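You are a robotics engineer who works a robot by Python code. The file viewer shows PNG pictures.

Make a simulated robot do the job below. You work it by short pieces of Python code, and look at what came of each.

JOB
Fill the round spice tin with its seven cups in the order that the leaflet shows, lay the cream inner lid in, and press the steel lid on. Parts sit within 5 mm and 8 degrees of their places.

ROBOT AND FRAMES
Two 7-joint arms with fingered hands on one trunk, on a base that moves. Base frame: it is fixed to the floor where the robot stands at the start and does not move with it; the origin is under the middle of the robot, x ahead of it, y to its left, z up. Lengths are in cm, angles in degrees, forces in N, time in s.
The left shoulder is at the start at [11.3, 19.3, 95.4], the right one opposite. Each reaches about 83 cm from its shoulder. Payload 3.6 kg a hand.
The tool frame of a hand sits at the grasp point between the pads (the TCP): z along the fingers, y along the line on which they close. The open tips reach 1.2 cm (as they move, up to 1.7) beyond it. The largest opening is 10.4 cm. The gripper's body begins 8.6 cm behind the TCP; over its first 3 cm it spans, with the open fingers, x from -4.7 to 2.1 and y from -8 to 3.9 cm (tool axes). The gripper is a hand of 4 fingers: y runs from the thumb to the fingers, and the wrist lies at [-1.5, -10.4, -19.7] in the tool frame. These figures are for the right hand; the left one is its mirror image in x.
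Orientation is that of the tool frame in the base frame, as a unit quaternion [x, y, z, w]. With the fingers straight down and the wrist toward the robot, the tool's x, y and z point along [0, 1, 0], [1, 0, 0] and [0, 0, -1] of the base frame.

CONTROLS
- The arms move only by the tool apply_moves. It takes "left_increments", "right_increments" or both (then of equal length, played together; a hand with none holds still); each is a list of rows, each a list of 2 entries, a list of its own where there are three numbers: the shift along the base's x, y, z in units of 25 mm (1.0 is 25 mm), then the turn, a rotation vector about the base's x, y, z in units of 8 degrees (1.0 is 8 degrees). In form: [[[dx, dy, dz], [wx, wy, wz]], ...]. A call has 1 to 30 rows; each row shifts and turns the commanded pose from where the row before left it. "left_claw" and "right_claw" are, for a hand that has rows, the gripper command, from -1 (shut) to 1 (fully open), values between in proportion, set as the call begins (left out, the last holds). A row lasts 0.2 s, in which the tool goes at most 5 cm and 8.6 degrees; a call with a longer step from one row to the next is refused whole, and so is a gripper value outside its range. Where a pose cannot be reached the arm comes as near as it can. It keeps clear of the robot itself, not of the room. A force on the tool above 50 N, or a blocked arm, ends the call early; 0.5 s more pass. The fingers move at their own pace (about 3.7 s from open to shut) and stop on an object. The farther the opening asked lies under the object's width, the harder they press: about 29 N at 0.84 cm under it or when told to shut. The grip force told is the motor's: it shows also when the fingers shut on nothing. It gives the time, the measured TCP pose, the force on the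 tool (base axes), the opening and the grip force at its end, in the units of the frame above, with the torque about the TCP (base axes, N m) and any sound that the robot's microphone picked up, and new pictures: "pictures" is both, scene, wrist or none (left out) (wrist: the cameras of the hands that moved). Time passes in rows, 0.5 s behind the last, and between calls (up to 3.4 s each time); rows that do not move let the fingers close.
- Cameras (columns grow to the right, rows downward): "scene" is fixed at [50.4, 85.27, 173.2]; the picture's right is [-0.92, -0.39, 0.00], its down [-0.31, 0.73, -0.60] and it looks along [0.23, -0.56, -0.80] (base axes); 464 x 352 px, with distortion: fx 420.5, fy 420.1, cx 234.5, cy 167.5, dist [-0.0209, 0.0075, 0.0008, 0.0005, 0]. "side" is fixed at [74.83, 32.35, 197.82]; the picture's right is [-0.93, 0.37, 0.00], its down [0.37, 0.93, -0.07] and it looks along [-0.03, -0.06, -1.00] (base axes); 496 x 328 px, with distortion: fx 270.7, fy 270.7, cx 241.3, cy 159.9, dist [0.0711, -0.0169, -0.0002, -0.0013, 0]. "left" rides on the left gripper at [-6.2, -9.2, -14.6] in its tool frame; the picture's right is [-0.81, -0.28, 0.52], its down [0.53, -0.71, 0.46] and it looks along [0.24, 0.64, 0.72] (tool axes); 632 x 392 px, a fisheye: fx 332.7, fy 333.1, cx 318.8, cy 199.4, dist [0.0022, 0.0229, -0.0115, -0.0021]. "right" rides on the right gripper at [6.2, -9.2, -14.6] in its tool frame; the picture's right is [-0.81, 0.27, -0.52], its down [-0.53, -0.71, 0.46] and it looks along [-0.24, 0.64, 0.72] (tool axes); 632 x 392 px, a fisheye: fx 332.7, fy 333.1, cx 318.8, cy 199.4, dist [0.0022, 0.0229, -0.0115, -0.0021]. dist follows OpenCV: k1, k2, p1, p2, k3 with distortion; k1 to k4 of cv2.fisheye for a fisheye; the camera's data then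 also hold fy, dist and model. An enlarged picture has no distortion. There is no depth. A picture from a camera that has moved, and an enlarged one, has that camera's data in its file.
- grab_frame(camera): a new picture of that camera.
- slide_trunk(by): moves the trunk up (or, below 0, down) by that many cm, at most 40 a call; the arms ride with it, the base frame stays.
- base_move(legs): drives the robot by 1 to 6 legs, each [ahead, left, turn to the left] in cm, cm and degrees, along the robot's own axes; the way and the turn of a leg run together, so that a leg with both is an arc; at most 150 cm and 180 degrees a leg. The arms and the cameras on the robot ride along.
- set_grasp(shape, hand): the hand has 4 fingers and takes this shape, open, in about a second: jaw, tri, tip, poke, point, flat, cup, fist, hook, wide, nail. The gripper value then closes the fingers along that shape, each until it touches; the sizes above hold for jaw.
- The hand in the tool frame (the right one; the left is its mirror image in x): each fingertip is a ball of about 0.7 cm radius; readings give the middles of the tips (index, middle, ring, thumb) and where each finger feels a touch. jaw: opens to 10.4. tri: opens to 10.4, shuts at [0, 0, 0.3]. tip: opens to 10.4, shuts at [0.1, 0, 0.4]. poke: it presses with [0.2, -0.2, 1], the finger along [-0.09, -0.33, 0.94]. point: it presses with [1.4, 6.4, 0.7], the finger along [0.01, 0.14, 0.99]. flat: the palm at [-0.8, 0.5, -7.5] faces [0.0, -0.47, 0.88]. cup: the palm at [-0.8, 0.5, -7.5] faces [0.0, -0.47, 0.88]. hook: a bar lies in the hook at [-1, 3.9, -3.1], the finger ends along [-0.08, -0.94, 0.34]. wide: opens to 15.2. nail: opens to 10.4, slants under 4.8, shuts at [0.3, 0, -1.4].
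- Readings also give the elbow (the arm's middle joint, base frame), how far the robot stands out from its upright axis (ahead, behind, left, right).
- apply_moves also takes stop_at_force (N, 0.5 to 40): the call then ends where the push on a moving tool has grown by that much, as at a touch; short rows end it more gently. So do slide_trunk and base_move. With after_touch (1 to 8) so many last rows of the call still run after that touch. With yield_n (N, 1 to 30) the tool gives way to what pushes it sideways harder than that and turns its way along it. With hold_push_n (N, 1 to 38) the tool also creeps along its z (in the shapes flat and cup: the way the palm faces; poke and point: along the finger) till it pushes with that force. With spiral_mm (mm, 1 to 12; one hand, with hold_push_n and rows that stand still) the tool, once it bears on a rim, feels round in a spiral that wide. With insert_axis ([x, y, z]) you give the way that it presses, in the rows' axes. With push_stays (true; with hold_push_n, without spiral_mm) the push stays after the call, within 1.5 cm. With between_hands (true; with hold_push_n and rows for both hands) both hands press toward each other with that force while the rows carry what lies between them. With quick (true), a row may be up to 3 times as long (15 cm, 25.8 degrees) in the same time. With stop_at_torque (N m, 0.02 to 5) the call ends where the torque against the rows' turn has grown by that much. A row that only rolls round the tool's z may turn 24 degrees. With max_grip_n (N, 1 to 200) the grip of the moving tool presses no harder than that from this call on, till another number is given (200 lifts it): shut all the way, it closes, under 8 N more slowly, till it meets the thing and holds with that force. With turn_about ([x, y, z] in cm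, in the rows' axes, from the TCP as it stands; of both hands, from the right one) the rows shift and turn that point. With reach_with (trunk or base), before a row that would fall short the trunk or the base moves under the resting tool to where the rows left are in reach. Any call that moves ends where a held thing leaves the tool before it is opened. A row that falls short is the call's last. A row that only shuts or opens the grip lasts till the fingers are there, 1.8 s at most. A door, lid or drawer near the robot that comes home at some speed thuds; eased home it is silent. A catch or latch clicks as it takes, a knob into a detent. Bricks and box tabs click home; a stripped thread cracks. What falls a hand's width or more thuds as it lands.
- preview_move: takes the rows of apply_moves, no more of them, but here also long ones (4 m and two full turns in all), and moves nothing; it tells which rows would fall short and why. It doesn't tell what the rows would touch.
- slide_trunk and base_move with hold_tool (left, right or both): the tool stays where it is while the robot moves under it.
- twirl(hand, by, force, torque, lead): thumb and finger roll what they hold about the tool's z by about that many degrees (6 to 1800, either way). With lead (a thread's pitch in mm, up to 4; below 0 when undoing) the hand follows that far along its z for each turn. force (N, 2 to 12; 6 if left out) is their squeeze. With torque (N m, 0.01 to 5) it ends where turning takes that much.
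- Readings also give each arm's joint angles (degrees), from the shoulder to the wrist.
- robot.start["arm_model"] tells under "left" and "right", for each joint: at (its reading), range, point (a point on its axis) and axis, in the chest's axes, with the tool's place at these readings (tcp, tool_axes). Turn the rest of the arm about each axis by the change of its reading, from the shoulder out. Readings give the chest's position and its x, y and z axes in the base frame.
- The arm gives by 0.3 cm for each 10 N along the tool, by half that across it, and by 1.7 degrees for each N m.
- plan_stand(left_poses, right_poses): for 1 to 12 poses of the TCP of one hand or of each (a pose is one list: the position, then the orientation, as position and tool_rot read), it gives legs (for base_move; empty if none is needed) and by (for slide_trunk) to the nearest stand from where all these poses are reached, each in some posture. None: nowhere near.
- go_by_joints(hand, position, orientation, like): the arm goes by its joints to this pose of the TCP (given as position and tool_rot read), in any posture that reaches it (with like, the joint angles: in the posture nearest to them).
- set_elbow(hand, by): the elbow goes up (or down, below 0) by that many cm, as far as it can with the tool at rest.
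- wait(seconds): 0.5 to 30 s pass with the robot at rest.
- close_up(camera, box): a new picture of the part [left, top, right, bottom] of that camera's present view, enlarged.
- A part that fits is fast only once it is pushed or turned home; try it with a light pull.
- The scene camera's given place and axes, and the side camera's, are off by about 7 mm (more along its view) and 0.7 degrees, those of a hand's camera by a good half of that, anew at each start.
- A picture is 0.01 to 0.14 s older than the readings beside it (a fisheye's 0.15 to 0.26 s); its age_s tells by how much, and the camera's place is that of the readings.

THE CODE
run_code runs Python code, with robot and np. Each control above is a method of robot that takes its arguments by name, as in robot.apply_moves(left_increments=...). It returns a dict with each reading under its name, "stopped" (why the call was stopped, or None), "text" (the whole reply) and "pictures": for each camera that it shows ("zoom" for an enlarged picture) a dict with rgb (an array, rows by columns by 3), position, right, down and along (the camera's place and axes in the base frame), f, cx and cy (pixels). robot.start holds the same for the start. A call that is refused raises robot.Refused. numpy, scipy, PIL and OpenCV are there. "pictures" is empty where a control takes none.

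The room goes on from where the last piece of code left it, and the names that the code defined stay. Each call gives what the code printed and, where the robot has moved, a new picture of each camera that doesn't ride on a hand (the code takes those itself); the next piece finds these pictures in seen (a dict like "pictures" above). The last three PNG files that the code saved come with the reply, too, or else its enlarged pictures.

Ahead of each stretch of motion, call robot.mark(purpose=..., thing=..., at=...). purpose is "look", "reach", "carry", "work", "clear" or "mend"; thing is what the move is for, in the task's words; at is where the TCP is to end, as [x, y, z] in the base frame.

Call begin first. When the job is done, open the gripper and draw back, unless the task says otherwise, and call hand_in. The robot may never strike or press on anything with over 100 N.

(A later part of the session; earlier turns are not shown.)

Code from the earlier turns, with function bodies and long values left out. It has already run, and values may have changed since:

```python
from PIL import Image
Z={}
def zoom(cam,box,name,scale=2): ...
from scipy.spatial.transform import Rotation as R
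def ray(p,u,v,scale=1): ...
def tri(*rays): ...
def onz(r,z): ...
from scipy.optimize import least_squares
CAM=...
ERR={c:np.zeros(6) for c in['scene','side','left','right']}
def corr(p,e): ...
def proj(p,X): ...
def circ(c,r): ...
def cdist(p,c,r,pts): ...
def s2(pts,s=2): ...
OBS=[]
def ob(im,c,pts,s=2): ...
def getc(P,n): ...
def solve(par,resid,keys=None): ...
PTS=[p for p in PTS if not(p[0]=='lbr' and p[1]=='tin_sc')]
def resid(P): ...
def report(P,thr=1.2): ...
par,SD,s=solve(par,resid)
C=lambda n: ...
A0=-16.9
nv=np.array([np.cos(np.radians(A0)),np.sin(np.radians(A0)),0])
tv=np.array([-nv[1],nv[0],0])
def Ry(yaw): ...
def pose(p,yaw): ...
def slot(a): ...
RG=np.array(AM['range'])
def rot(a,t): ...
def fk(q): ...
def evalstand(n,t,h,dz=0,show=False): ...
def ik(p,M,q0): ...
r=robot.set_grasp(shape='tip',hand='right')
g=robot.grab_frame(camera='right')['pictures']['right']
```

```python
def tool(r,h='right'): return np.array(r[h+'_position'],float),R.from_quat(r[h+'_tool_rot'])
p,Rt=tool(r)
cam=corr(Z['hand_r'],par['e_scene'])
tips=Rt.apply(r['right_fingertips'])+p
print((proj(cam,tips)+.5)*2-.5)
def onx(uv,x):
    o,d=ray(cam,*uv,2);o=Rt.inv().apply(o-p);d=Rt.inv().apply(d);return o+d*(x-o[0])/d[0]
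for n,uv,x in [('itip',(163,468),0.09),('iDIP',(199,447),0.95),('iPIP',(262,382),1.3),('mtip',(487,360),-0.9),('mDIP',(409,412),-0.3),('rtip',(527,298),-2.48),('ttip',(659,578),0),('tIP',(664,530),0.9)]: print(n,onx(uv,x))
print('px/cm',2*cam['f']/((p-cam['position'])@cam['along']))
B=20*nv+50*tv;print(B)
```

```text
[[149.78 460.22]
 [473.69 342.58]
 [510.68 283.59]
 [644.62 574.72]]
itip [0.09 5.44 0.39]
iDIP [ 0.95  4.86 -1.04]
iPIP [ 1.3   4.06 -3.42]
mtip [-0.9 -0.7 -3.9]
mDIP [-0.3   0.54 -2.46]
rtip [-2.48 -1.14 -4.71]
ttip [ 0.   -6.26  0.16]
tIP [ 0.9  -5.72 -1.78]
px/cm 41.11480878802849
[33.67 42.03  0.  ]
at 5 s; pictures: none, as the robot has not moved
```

```python
r=robot.base_move(legs=[[35.5,40.0,5]]);print(r['text'])
for h in('right','left'):
    g=robot.grab_frame(camera=h)['pictures'][h];Image.fromarray(g['rgb']).resize((1264,784),Image.BICUBIC).save(h+'.png')
```

```text
t: 9.1
left_position: [70.14, 76.18, 110.19]
left_tool_rot: [0.678, 0.735, 0.0, 0.0]
left_contact_force: [0.2, 0.3, 0.3]
left_wrist_torque: [0.0, 0.03, 0.0]
left_gripper_width: 10.36
left_gripper_force: 0.1
left_shape: jaw
left_fingertips: [[-0.56, 5.85, 0.34], [1.11, 5.87, 0.43], [2.76, 5.95, -0.03], [0.07, -5.85, 0.14]]
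left_joint angles: [47.4, 83.7, 15.2, 134.0, 83.8, -92.3, 42.1]
left_elbow: [40.4, 92.55, 115.19]
right_position: [75.55, 37.12, 107.89]
right_tool_rot: [0.678, 0.735, 0.0, 0.0]
right_contact_force: [-1.0, 0.9, -0.9]
right_wrist_torque: [-0.01, -0.02, 0.01]
right_gripper_width: 10.4
right_gripper_force: 0.0
right_shape: tip
right_fingertips: [[0.15, 5.72, 0.11], [-0.93, -0.38, -4.76], [-2.5, -0.7, -5.48], [0.01, -5.95, 0.19]]
right_joint angles: [135.1, 41.9, -82.6, 135.9, -104.7, 96.3, -87.7]
right_elbow: [67.62, 6.47, 124.73]
trunk travel left (down, up): [-40.2, 13.4]
robot x, y, heading: [34.07, 41.19, 4.6]
stands out: [48.1, 26.0, 57.4, 44.4]
chest position: [39.11, 41.84, 117.86]
chest axes: [[0.8792, 0.0716, -0.471], [-0.0813, 0.9967, -0.0002], [0.4694, 0.0385, 0.8821]]
at 9 s; pictures: scene, side, right.png, left.png
```

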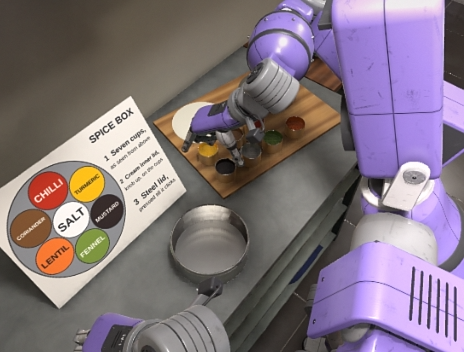

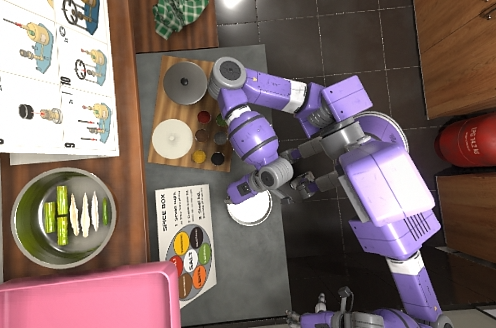

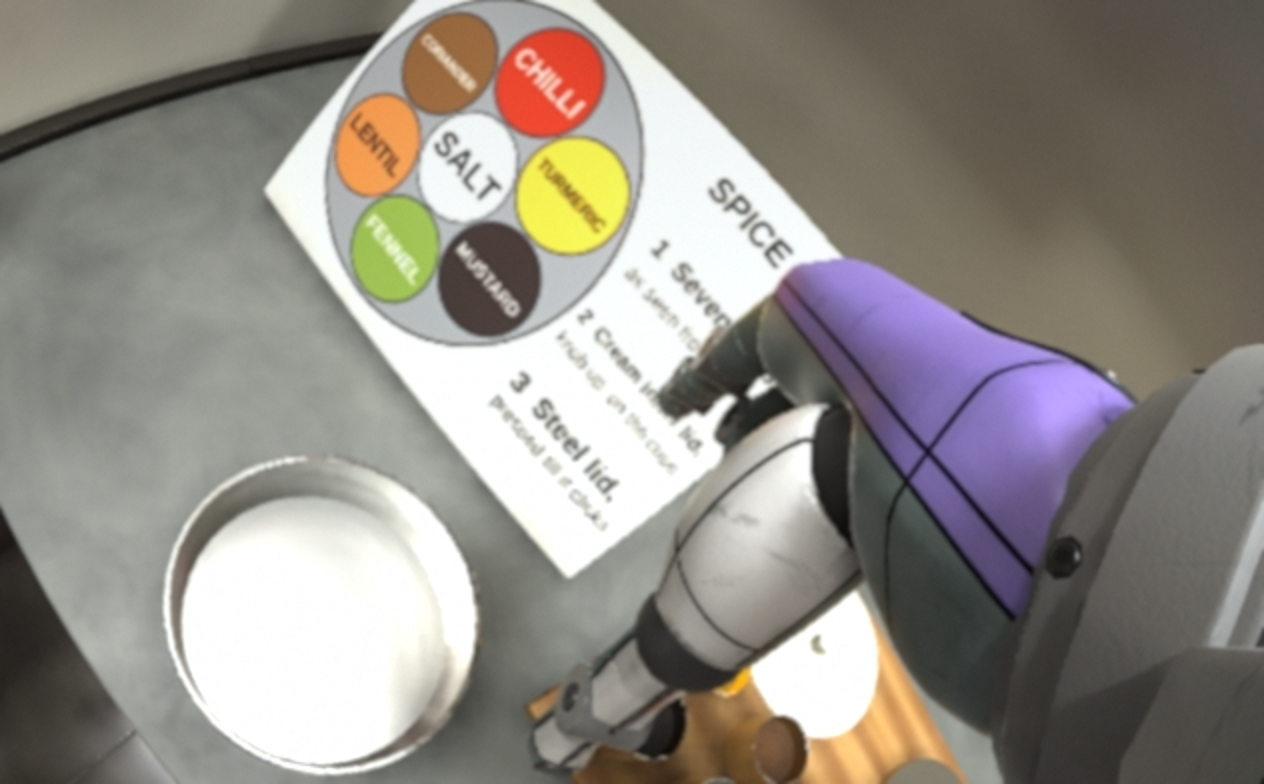

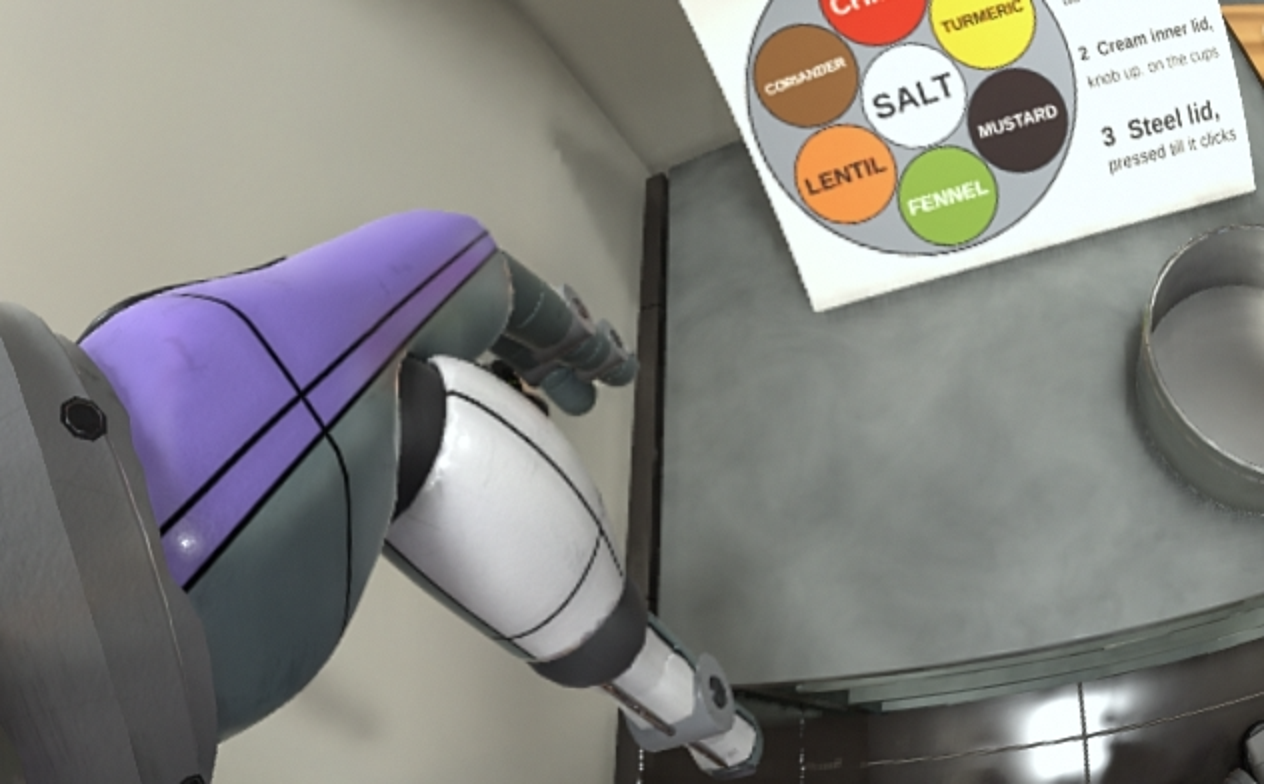

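```python
LAST=r
def zoom(cam,box,name,scale=2):
    rr=robot.close_up(camera=cam,box=[int(b) for b in box])
    p=rr['pictures']['zoom'];Z[name]=p;CAM[name]=cam
    im=Image.fromarray(p['rgb'])
    im.resize((int(im.width*scale),int(im.height*scale)),Image.BICUBIC).save(name+'.png')
    return p
zoom('right',[75,215,300,392],'tin_r2')
zoom('left',[545,85,632,265],'tin_l2')
zoom('scene',[160,198,260,292],'tin_sc2')
for n in['tin_r2','tin_l2','tin_sc2']: print(Z[n]['f'],Z[n]['cx'],Z[n]['cy'],Z[n]['rgb'].shape)
```

```text
643.3 668.3 37.0 (632, 632, 3)
779.8 -557.1 407.8 (632, 632, 3)
1579.3 324.2 -114.6 (354, 464, 3)
at 9 s; pictures: tin_r2.png, tin_l2.png, tin_sc2.png
```

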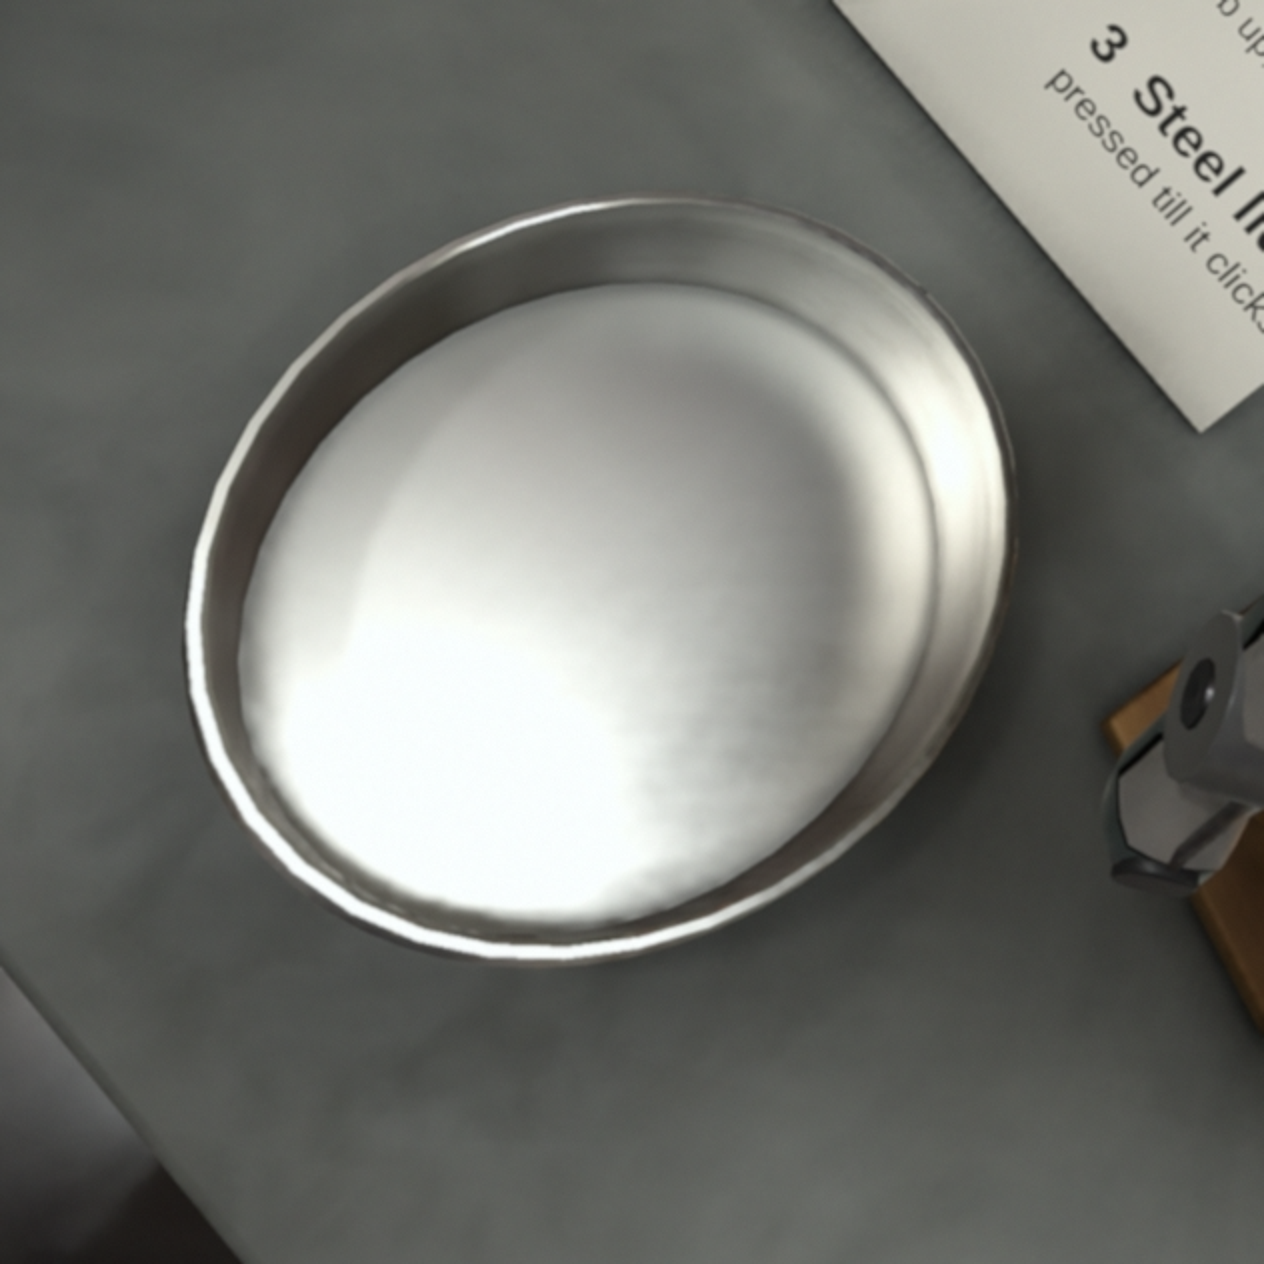

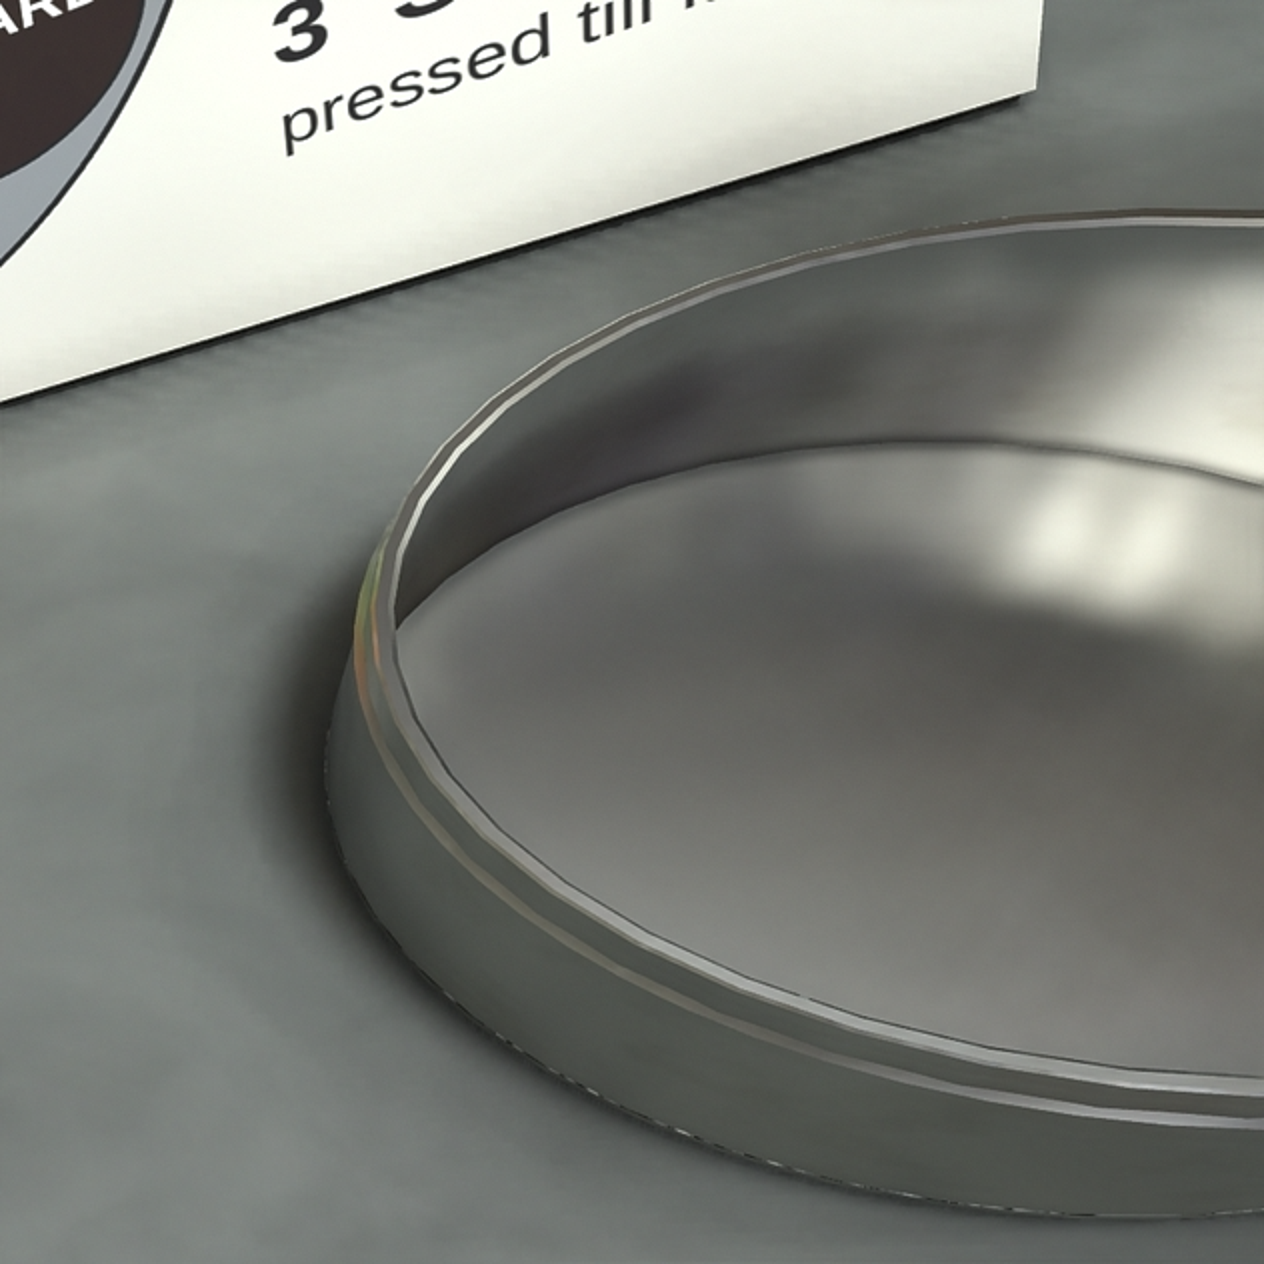

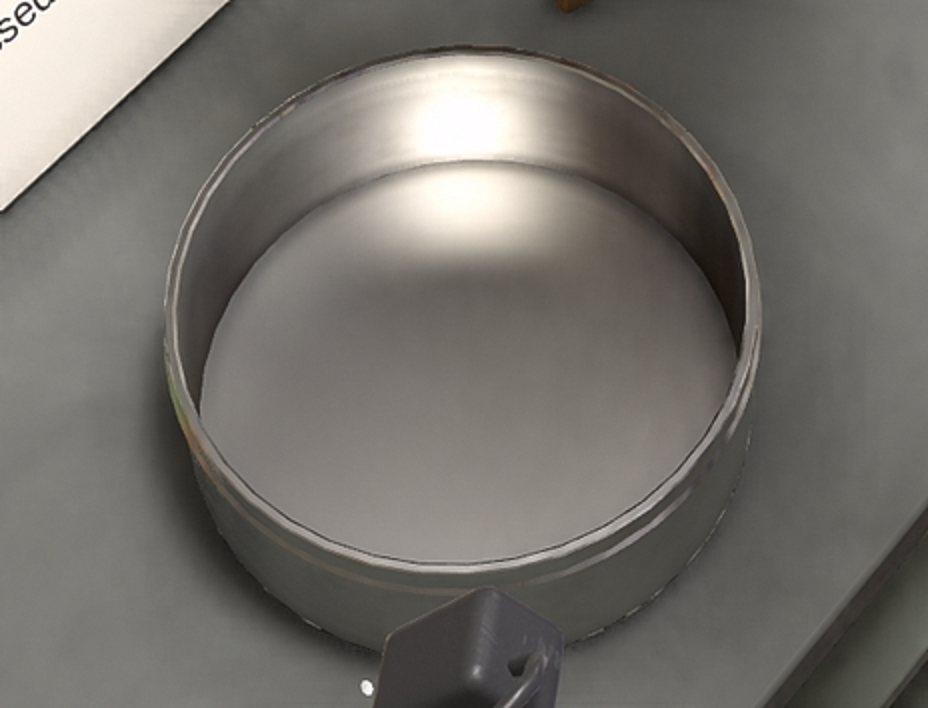

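```python
ob('tin_r2','tin_f',[(238,660),(640,282),(938,560),(400,367),(290,488),(820,815),(700,897),(850,353)])
ob('tin_r2','tin_i',[(203,645),(650,205),(1005,520),(540,946),(300,366),(800,868),(300,858)])
ob('tin_r2','tin_o',[(184,645),(660,194),(1018,520),(540,963)])
ob('tin_l2','tin_f',[(930,441),(700,466),(500,541),(1200,470),(420,603)])
ob('tin_l2','tin_i',[(394,615),(560,877),(860,1016),(1200,1073),(1180,223)])
ob('tin_l2','tin_b',[(1150,1217),(700,1138),(400,952)])
PTS+=[('lbr','tin_r2',(1201,432),2),('lbr','tin_l2',(1036,89),2),('bc0','tin_r2',(1104,727),2)]
PRE={'cups_l','cups_r','tin_r'}
GRP={'cups_l':'g0l','cups_r':'g0r','tin_r':'g0r','tin_r2':'g1r','tin_l2':'g1l'}
par['base']=np.zeros(3)
def camof(P,n):
    p=Z[n];e=P['e_'+CAM[n]]
    if n in GRP: e=e+P.get('j_'+GRP[n],np.zeros(6))
    q=corr(p,e)
    if n in PRE:
        Rb=rot(np.array([0,0,1.]),np.radians(P['base'][2]))
        for k in('position','right','down','along'): q[k]=Rb@q[k]
        q['position']=q['position']+[*P['base'][:2],0]
    return q
C=lambda n:camof(par,n)
for g in set(GRP.values()): par['j_'+g]=np.zeros(6)
def resid(P):
    cams={n:camof(P,n) for n in {o[0] for o in OBS}|{o[1] for o in PTS}}
    out=[]
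    for im,c,pts in OBS:
        out.append(cdist(cams[im],*getc(P,c),pts)/(1.5 if c.endswith('_b') or c=='tin_o' else 0.7)/np.sqrt(max(1,len(pts)/8)))
    for n,im,uv,s in PTS:
        X=[*P[n],P['zbo'][0] if n[0]=='b' else P['zl'][0]]
        out.append((proj(cams[im],X)[0]-s2(uv,s))/1.0)
    for c in ERR:
        s=0.5 if c in('scene','side') else 0.28
        out.append(P['e_'+c]/np.array([s,s,s*1.4,s,s,s]))
    for k in P:
        if k.startswith('j_'): out.append(P[k]/np.array([.04,.04,.04,.07,.07,.07]))
    out.append(P['base']/np.array([.3,.3,.3]))
    return np.concatenate(out)
def report(P,thr=1.5,only=None):
    for im,c,pts in OBS:
        if only and im not in only: continue
        r=cdist(camof(P,im),*getc(P,c),pts)
        if np.abs(r).max()>thr: print(im,c,r if len(r)<9 else (len(r),r.mean().round(2),r.std().round(2)))
par,SD,s=solve(par,resid)
print(np.sqrt(np.mean(s.fun**2)),np.abs(s.fun).max())
for k in par: print(k,par[k],SD[k])
report(par)
```

```text
0.708272796376767 5.47328542176491
chilli [78.    2.58] [0.4  0.36]
lentil [66.67 -1.41] [0.38 0.37]
fennel [71.04  6.45] [0.38 0.34]
coriander [81.89  9.55] [0.4  0.34]
salt [74.94 13.47] [0.38 0.32]
turmeric [86.26 17.41] [0.4  0.32]
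mustard [79.31 21.3 ] [0.38 0.3 ]
zc [83.08] [0.48]
rc [2.9] [0.02]
zb [79.29] [0.49]
tin [73.9  43.35] [0.35 0.25]
zt [84.87] [0.47]
ro [9.26] [0.06]
ri [8.89] [0.05]
zf [78.16] [0.5]
ztab [78.01] [0.5]
cream [94.42  5.42] [0.44 0.37]
zcream [79.16] [0.5]
rcream [8.78] [0.05]
steel [ 80.07 -15.14] [0.44 0.45]
zsteel [80.02] [0.5]
rsteel [9.64] [0.06]
zsk [82.46] [0.49]
zskb [81.48] [0.5]
rsk [1.6] [0.02]
zck [80.6] [0.5]
rck [1.07] [0.03]
bc0 [76.93 28.25] [0.37 0.28]
bc1 [ 53.69 -13.54] [0.42 0.45]
bc2 [108.14  10.85] [0.5  0.38]
bc3 [ 84.81 -30.81] [0.49 0.55]
lbr [87.4  29.68] [0.4  0.29]
lbl [99.52 69.86] [0.46 0.31]
zl [78.27] [0.5]
e_scene [-0.35 -0.45  0.43  0.35  0.44  0.12] [0.36 0.35 0.37 0.12 0.17 0.17]
e_side [ 0.38 -0.17  0.18 -0.07  0.69  0.37] [0.49 0.38 0.4  0.18 0.24 0.2 ]
e_left [-0.01  0.3   0.74 -0.08 -0.23  0.08] [0.21 0.29 0.42 0.15 0.13 0.16]
e_right [ 0.24 -0.08 -0.36  0.23 -0.46 -0.14] [0.29 0.22 0.41 0.14 0.14 0.16]
zbo [78.81] [0.5]
base [-0.12  0.01  0.07] [0.24 0.25 0.17]
j_g1l [-0.    0.01  0.01 -0.04 -0.05  0.02] [0.04 0.04 0.04 0.08 0.08 0.07]
j_g0r [ 0.   -0.01 -0.01  0.04 -0.02  0.01] [0.04 0.04 0.04 0.08 0.07 0.07]
j_g1r [ 0.    0.01  0.01 -0.03  0.   -0.02] [0.04 0.04 0.04 0.07 0.06 0.07]
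j_g0l [ 0.   -0.01 -0.01  0.04  0.03 -0.02] [0.04 0.04 0.04 0.07 0.07 0.07]
cups_sc mustard_b [-0.81 -0.87 -2.39]
tin_r tin_o [ 0.68 -0.29  1.9   1.  ]
tin_sc tin_b [-0.59  0.85  1.84]
tin_r tin_b [ 2.45 -1.22 -1.12  0.54]
cups_r steel [ 0.04 -1.58]
cups_l steel_b [3.88]
tin_r2 tin_i [ 0.05 -0.61  0.1   0.04  3.83  0.33  0.45]
tin_r2 tin_o [-2.2  -1.3   0.35 -1.82]
tin_l2 tin_b [ 0.28 -1.9   0.15]
at 9 s; pictures: none, as the robot has not moved
```

```python
from scipy.spatial.transform import Slerp
def Rh(yaw,lean=0):
    # lean>0: top of the hand goes toward tool +x
    return Ry(yaw)*R.from_euler('y',-lean,degrees=True)
def mkrows(wps,Rend=None,start=None,v=3.5,w=6.5,blend=3.0,rspan=(0,1),nmin=2,acc=1.2):
    p0,R0=start if start else tool(LAST)
    Rend=Rend if Rend is not None else R0
    P=[p0]+[np.array(x,float) for x in wps];pts=[P[0]]
    for i in range(1,len(P)-1):
        a=P[i-1]-P[i];b=P[i+1]-P[i];la=np.linalg.norm(a);lb=np.linalg.norm(b)
        bl=blend[i-1] if isinstance(blend,(list,tuple)) else blend
        A=P[i]+a/la*min(bl,la/2);B=P[i]+b/lb*min(bl,lb/2)
        for t in np.linspace(0,1,9): pts.append((1-t)**2*A+2*t*(1-t)*P[i]+t*t*B)
    pts.append(P[-1]);pts=np.array(pts);sarc=np.r_[0,np.cumsum(np.linalg.norm(np.diff(pts,axis=0),axis=1)+1e-9)];L=sarc[-1]
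    rv=(Rend*R0.inv()).as_rotvec();n=nmin
    while True:
        k=np.arange(n);ramp=max(1,min(v/acc,n/2));wt=np.minimum(1,np.minimum((k+.6)/ramp,(n-1-k+.6)/ramp));u=np.r_[0,np.cumsum(wt)]/wt.sum()
        ur=np.clip((u-rspan[0])/(rspan[1]-rspan[0]),0,1)
        if (np.diff(u).max()*L<=v and np.degrees(np.linalg.norm(rv))*np.diff(ur).max()<=w) or n>=30: break
        n+=1
    X=np.c_[[np.interp(u*L,sarc,pts[:,i]) for i in range(3)]].T
    return [[list(map(float,d/2.5)),list(map(float,np.degrees(rv)*du/8))] for d,du in zip(np.diff(X,axis=0),np.diff(ur))]
def show(r):
    p,Rt=tool(r);M=Rt.as_matrix()
    print('t',r['t'],'stop',r['stopped'],'p',p,'yaw %.1f'%np.degrees(np.arctan2(M[1,1],M[0,1])),'zaxis',M[:,2].round(3).tolist(),'F',r['right_contact_force'],'w',r['right_gripper_width'],'gf',r['right_gripper_force'])
    print('  q',r['right_joint angles'],'elbow',r['right_elbow'],'tips',r['right_fingertips'])
    for l in r['text'].split('\n'):
        if l.split(':')[0] not in robot.start: print('  >>',l)
def go(rows,**kw):
    global LAST
    LAST=robot.apply_moves(right_increments=rows,**kw);show(LAST);return LAST
claw=lambda wd:2*wd/10.4-1
STILL=[[0,0,0],[0,0,0]]
print(Rh(0,10).apply([0,0,-1]))
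T=np.array([*par['tin'],82.])
tg=np.array([*par['lentil'],87.5])
rows=mkrows([tg+[0,1,5],tg],Rh(-5),blend=5,v=4)
print(len(rows),robot.preview_move(right_increments=rows)['text'])
for a,yw,ln in[(0,85,10),(0,95,10),(180,90,-5),(60,-30,-5),(-120,-30,10),(-60,30,10)]:
    print(a,robot.preview_move(right_increments=mkrows([slot(a)+[0,0,10],slot(a)],Rh(A0+yw,ln),rspan=(0,.6)))['text'])
```

```text
[0.   0.17 0.98]
15 right hand would fall short: row 4, 5, 6, 7, 8, 9, 10, 11, 12, 13, 14 (row 4: joint 4 at its end (1 is at the shoulder); short by 3.5 cm and 1.0 degrees; another posture of the arm reaches the last pose; with reach_with the robot looks for a place from which the rows are in reach)
right fingertips at the last pose, as now bent (base frame): [[72.5, -1.8, 87.2], [66.2, -2.2, 92.1], [65.8, -3.8, 92.9], [60.7, -0.9, 87.2]]
0 every row is in reach
right fingertips at the last pose, as now bent (base frame): [[81.7, 47.0, 81.7], [79.5, 41.2, 86.7], [80.8, 40.4, 87.7], [77.4, 36.0, 81.7]]
0 every row is in reach
right fingertips at the last pose, as now bent (base frame): [[80.8, 47.3, 81.7], [79.7, 41.2, 86.7], [81.0, 40.6, 87.8], [78.5, 35.7, 81.8]]
180 every row is in reach
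right fingertips at the last pose, as now bent (base frame): [[69.8, 50.7, 81.8], [69.3, 44.3, 86.6], [70.8, 43.6, 87.2], [66.4, 39.4, 81.7]]
60 every row is in reach
right fingertips at the last pose, as now bent (base frame): [[82.4, 43.3, 81.7], [77.1, 46.9, 86.5], [75.7, 46.0, 87.2], [74.2, 51.9, 81.7]]
-120 every row is in reach
right fingertips at the last pose, as now bent (base frame): [[73.5, 35.1, 81.7], [69.2, 39.5, 86.7], [68.0, 38.8, 87.8], [65.4, 43.6, 81.7]]
-60 every row is in reach
right fingertips at the last pose, as now bent (base frame): [[80.9, 38.9, 81.8], [74.9, 37.4, 86.8], [75.0, 35.9, 87.8], [69.5, 36.1, 81.8]]
at 9 s; pictures: scene, side
```

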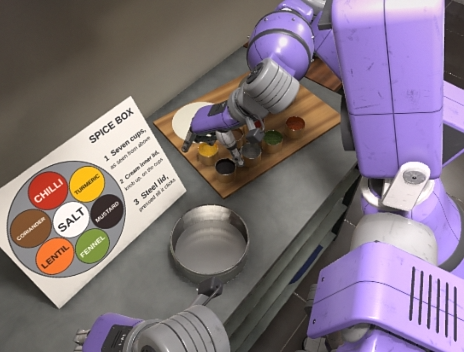

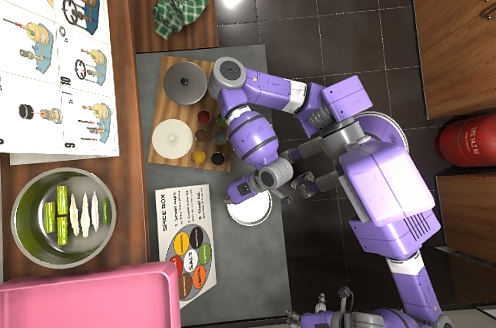

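```python
for via,yw in [([79,22,95],-5),([81,20,94],-15),([82,15,93],-30),([79,20,93],-25)]:
    rows=mkrows([via,tg+[1.5,2,3],tg],Rh(yw),blend=[12,3],v=4)
    print(via,yw,len(rows),robot.preview_move(right_increments=rows)['text'].split('\n')[0])
```

```text
[79, 22, 95] -5 15 every row is in reach
[81, 20, 94] -15 16 every row is in reach
[82, 15, 93] -30 16 every row is in reach
[79, 20, 93] -25 16 every row is in reach
at 9 s; pictures: scene, side
```

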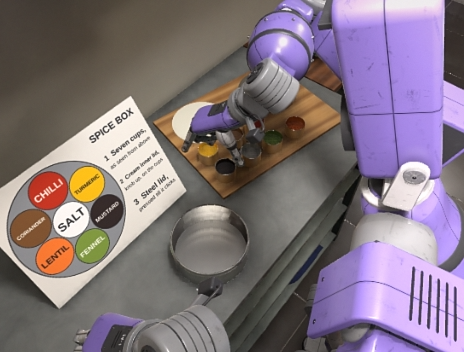

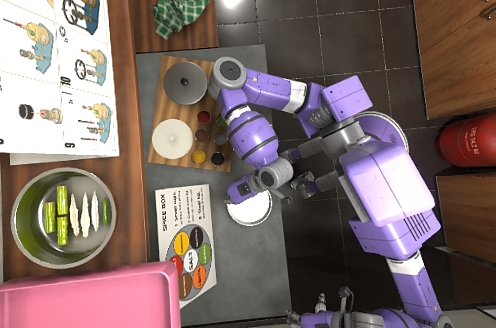

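```python
robot.mark(purpose='reach',thing='lentil cup',at=[*map(float,par['lentil']),82.5])
go(mkrows([[79,22,95],tg+[1.5,2,3],tg],Rh(-5),blend=[12,3],v=4),right_claw=claw(7.2))
def grab(cam='right',name=None,scale=2):
    g=robot.grab_frame(camera=cam)['pictures'][cam];name=name or cam
    Z[name]=g;CAM[name]=cam
    if scale: 
        im=Image.fromarray(g['rgb']);im.resize((im.width*scale,im.height*scale),Image.BICUBIC).save(name+'.png')
    return g
def zat(cam,X,rad,name,scale=2):
    g=corr(grab(cam,'_'+cam,0),par['e_'+cam]);X=np.array(X,float)
    uv=proj(g,X)[0];h=rad*g['f']/np.linalg.norm(X-g['position']);H,W=g['rgb'].shape[:2]
    return zoom(cam,[max(0,uv[0]-h),max(0,uv[1]-h),min(W,uv[0]+h),min(H,uv[1]+h)],name,scale)
grab('right','h1')
zat('right',[72,5,83],14,'h1z')
zat('scene',tg-[0,0,1],10,'h1s')
```

```text
t 12.5 stop None p [66.65 -1.43 87.49] yaw -4.6 zaxis [0.001, -0.001, -1.0] F [-0.2, -0.2, 1.2] w 7.18 gf 0.1
  q [108.7, 123.4, -107.1, 131.4, -123.6, 34.3, -147.4] elbow [29.95, -5.72, 118.53] tips [[-0.09, 4.3, 0.35], [-0.93, -0.38, -4.76], [-2.5, -0.7, -5.48], [0.07, -4.41, 0.26]]
  >> right joints allow a turn about the tool's z of: [340.0, -10.0]
at 13 s; pictures: scene, side, h1.png, h1z.png, h1s.png
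```

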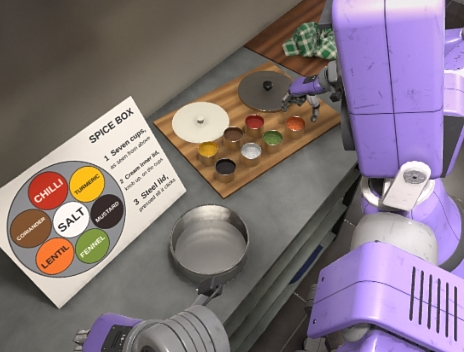

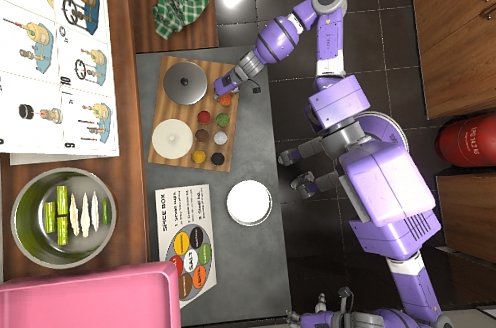

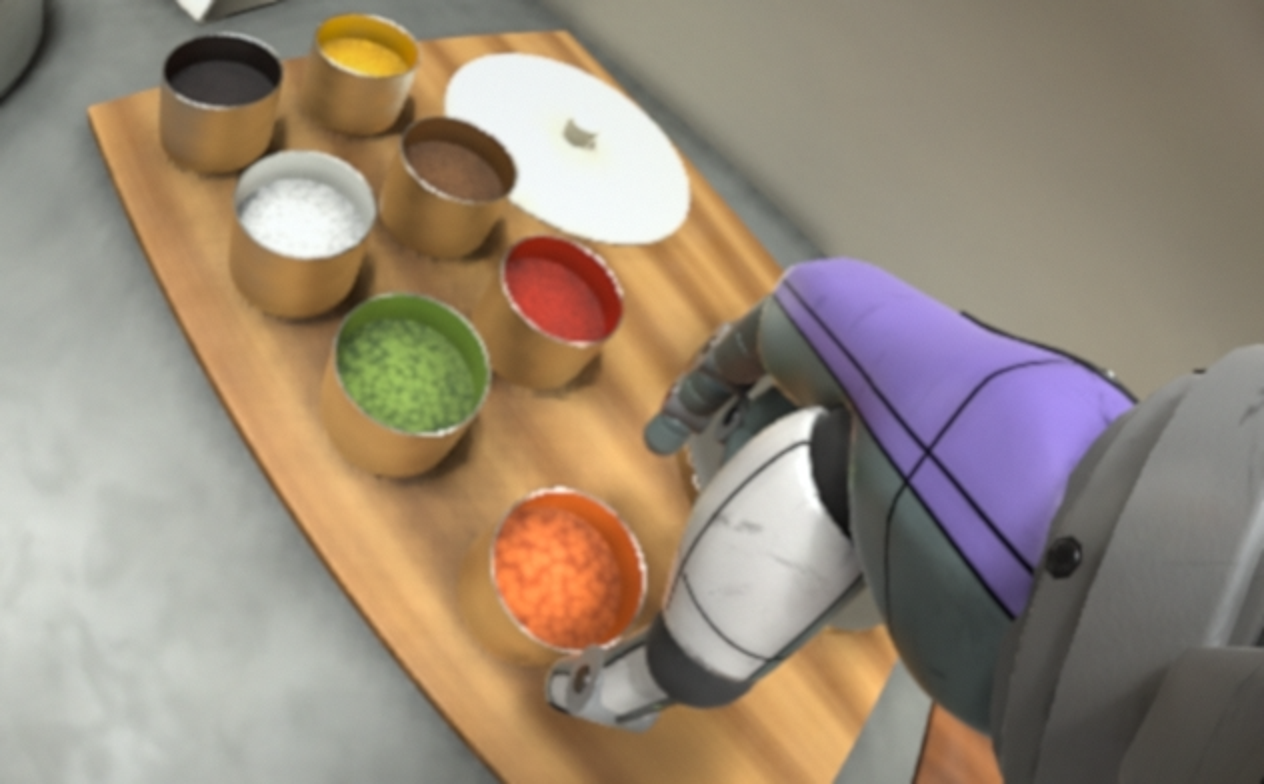

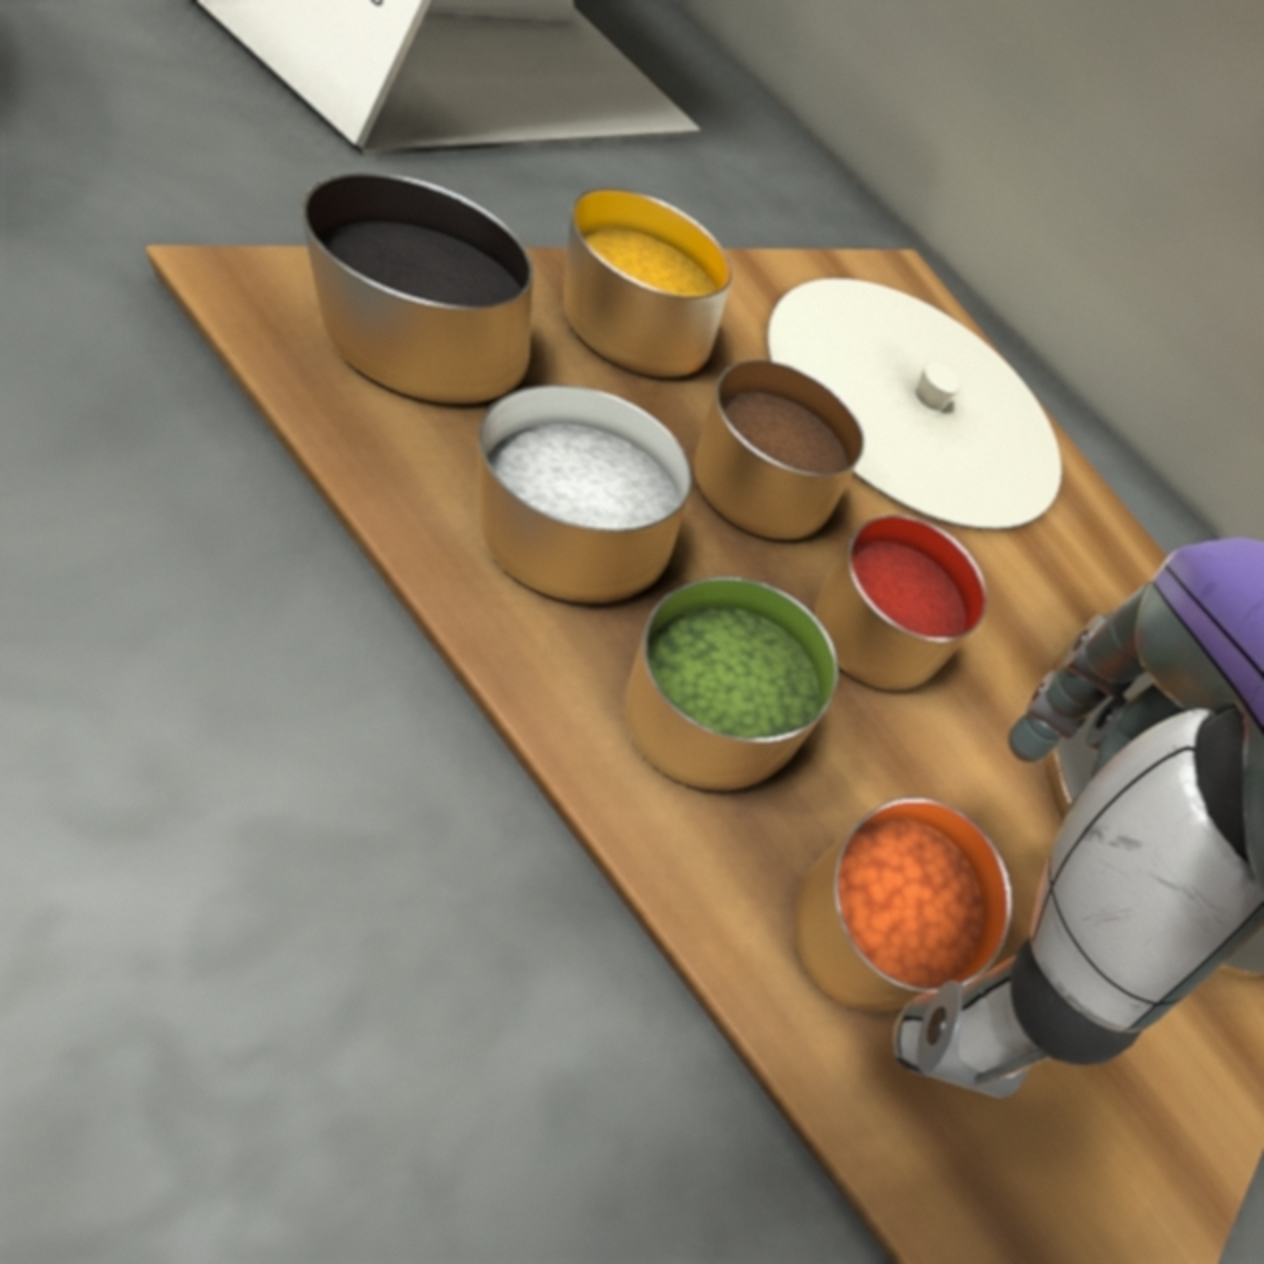

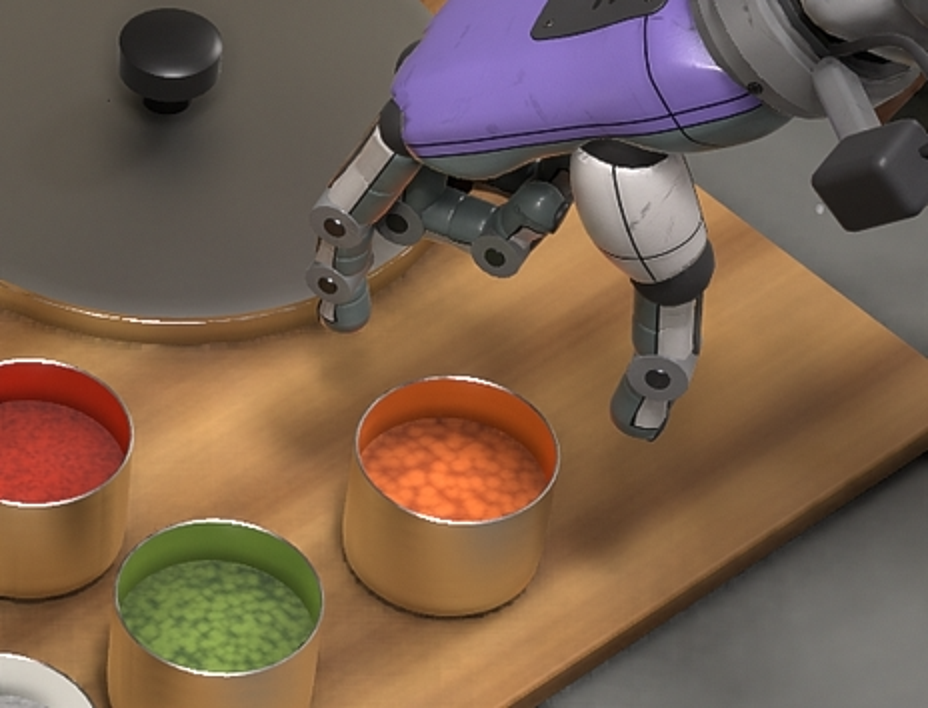

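```python
GRP['h1z']='h1';par['j_h1']=np.zeros(6)
ob('h1z','lentil',[(834,885),(1012,903),(918,798),(915,991)])
ob('h1z','fennel',[(644,643),(839,675),(725,576),(757,742)])
ob('h1z','chilli',[(848,556),(987,598),(894,515),(944,641)])
ob('h1z','salt',[(479,438),(692,478),(562,386),(614,531)])
ob('h1z','coriander',[(716,392),(864,443),(760,359),(823,476)])
ob('h1z','mustard',[(304,210),(533,273),(366,173),(474,309)])
ob('h1z','turmeric',[(571,214),(732,273),(607,189),(695,298)])
ob('h1z','cream',[(768,335),(840,279),(1061,465),(990,527)])
ob('h1s','lentil',[(355,446),(561,456),(452,375),(464,524)])
ob('h1s','fennel',[(115,595),(325,601),(215,518),(222,677)])
ob('h1s','sknob',[(119,42),(222,44),(170,8)]);ob('h1s','sknob_b',[(170,101)])
PTS+=[('lbr','h1z',(359,146),2),('bc0','h1z',(147,246),2),('bc2','h1z',(917,249),2)]
FIX=[]
def tipobs(im,i,uv,sig=1.2):
    p,Rt=tool(LAST);FIX.append((im,Rt.apply(LAST['right_fingertips'][i])+p,s2(uv),sig))
tipobs('h1z',0,(1030,740));tipobs('h1s',0,(345,309),1.5);tipobs('h1s',3,(640,408),1.5)
resid0=resid
def resid(P):
    return np.concatenate([resid0(P)]+[(proj(camof(P,im),X)[0]-uv)/sg for im,X,uv,sg in FIX])
def refit(keys=None,pr=True):
    global par,SD
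    par,SD,s=solve(par,resid,keys)
    print(np.sqrt(np.mean(s.fun**2)),np.abs(s.fun).max())
    if pr:
        for k in SD: print(k,par[k],SD[k])
    for im,X,uv,sg in FIX: print('fix',im,proj(C(im),X)[0]-uv)
refit();report(par)
```

```text
0.7160520564146391 5.651484133410909
chilli [78.58  2.35] [0.09 0.12]
lentil [67.16 -1.69] [0.08 0.12]
fennel [71.56  6.23] [0.09 0.12]
coriander [82.49  9.38] [0.1  0.12]
salt [75.47 13.3 ] [0.09 0.12]
turmeric [86.87 17.3 ] [0.11 0.13]
mustard [79.87 21.2 ] [0.11 0.12]
zc [83.07] [0.17]
rc [2.92] [0.01]
zb [79.25] [0.18]
tin [74.37 43.4 ] [0.12 0.13]
zt [84.88] [0.17]
ro [9.33] [0.03]
ri [8.95] [0.02]
zf [78.12] [0.18]
ztab [77.97] [0.2]
cream [95.13  5.24] [0.12 0.14]
zcream [79.12] [0.18]
rcream [8.84] [0.03]
steel [ 80.74 -15.52] [0.1  0.15]
zsteel [79.95] [0.18]
rsteel [9.72] [0.04]
zsk [82.41] [0.18]
zskb [81.43] [0.19]
rsk [1.61] [0.02]
zck [80.58] [0.18]
rck [1.08] [0.03]
bc0 [77.46 28.2 ] [0.12 0.13]
bc1 [ 54.16 -13.9 ] [0.14 0.21]
bc2 [108.96  10.7 ] [0.19 0.16]
bc3 [ 85.53 -31.26] [0.15 0.24]
lbr [88.04 29.64] [0.14 0.13]
lbl [100.16  70.17] [0.23 0.2 ]
zl [78.18] [0.18]
e_scene [-0.56 -0.6  -0.13  0.39  0.31  0.06] [0.27 0.23 0.27 0.11 0.12 0.12]
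e_side [ 0.23 -0.15 -0.6  -0.11  0.52  0.27] [0.42 0.34 0.25 0.16 0.21 0.12]
e_left [-0.32  0.07  0.77 -0.15 -0.36 -0.07] [0.2  0.13 0.18 0.13 0.12 0.12]
e_right [ 0.49 -0.51 -0.33  0.35 -0.53 -0.26] [0.08 0.12 0.17 0.1  0.12 0.11]
zbo [78.78] [0.18]
base [-0.28 -0.26 -0.02] [0.11 0.14 0.11]
j_g1l [-0.    0.01  0.01 -0.04 -0.04  0.02] [0.04 0.04 0.04 0.08 0.07 0.07]
j_g0r [ 0.   -0.   -0.01  0.01 -0.01 -0.  ] [0.04 0.04 0.04 0.06 0.06 0.06]
j_g1r [ 0.01  0.02  0.02 -0.05  0.02 -0.04] [0.04 0.04 0.04 0.08 0.07 0.08]
j_g0l [-0.   -0.01 -0.01  0.03  0.02 -0.02] [0.04 0.04 0.04 0.07 0.07 0.07]
j_h1 [-0.   -0.02 -0.01  0.06 -0.02  0.02] [0.04 0.05 0.04 0.09 0.07 0.07]
fix h1z [ 0.06 -1.16]
fix h1s [ 1.2  -1.77]
fix h1s [-0.65  1.24]
cups_sc mustard_b [-0.88 -0.95 -2.43]
tin_r tin_o [ 0.68 -0.38  1.95  1.  ]
tin_sc tin_b [-0.64  0.82  1.76]
tin_r tin_b [ 2.5  -1.18 -1.02  0.59]
lids_sc steel_b [1.6]
cups_l steel_b [4.37]
tin_r2 tin_i [ 0.18 -0.5   0.14  0.05  3.96  0.3   0.52]
tin_r2 tin_o [-1.98 -1.14  0.44 -1.74]
tin_l2 tin_b [ 0.15 -1.9   0.18]
at 13 s; pictures: none, as the robot has not moved
```

```python
g=np.array([*par['lentil'],82.6])
go(mkrows([g+[0,0,2.2],g],Rh(-5),blend=1,v=1.5,acc=.8),stop_at_force=6)
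zat('right',g,8,'h2z')
zat('scene',g+[0,0,1],9,'h2s')
```

```text
t 15.0 stop None p [67.29 -1.65 82.57] yaw -5.2 zaxis [-0.0, -0.003, -1.0] F [0.0, 0.1, 0.0] w 7.18 gf 0.1
  q [114.3, 119.1, -119.5, 126.7, -135.6, 30.6, -139.6] elbow [31.67, -6.79, 116.16] tips [[-0.09, 4.3, 0.35], [-0.93, -0.38, -4.76], [-2.5, -0.7, -5.48], [0.07, -4.41, 0.26]]
  >> right joints allow a turn about the tool's z of: [340.0, -10.0]
at 15 s; pictures: scene, side, h2z.png, h2s.png
```

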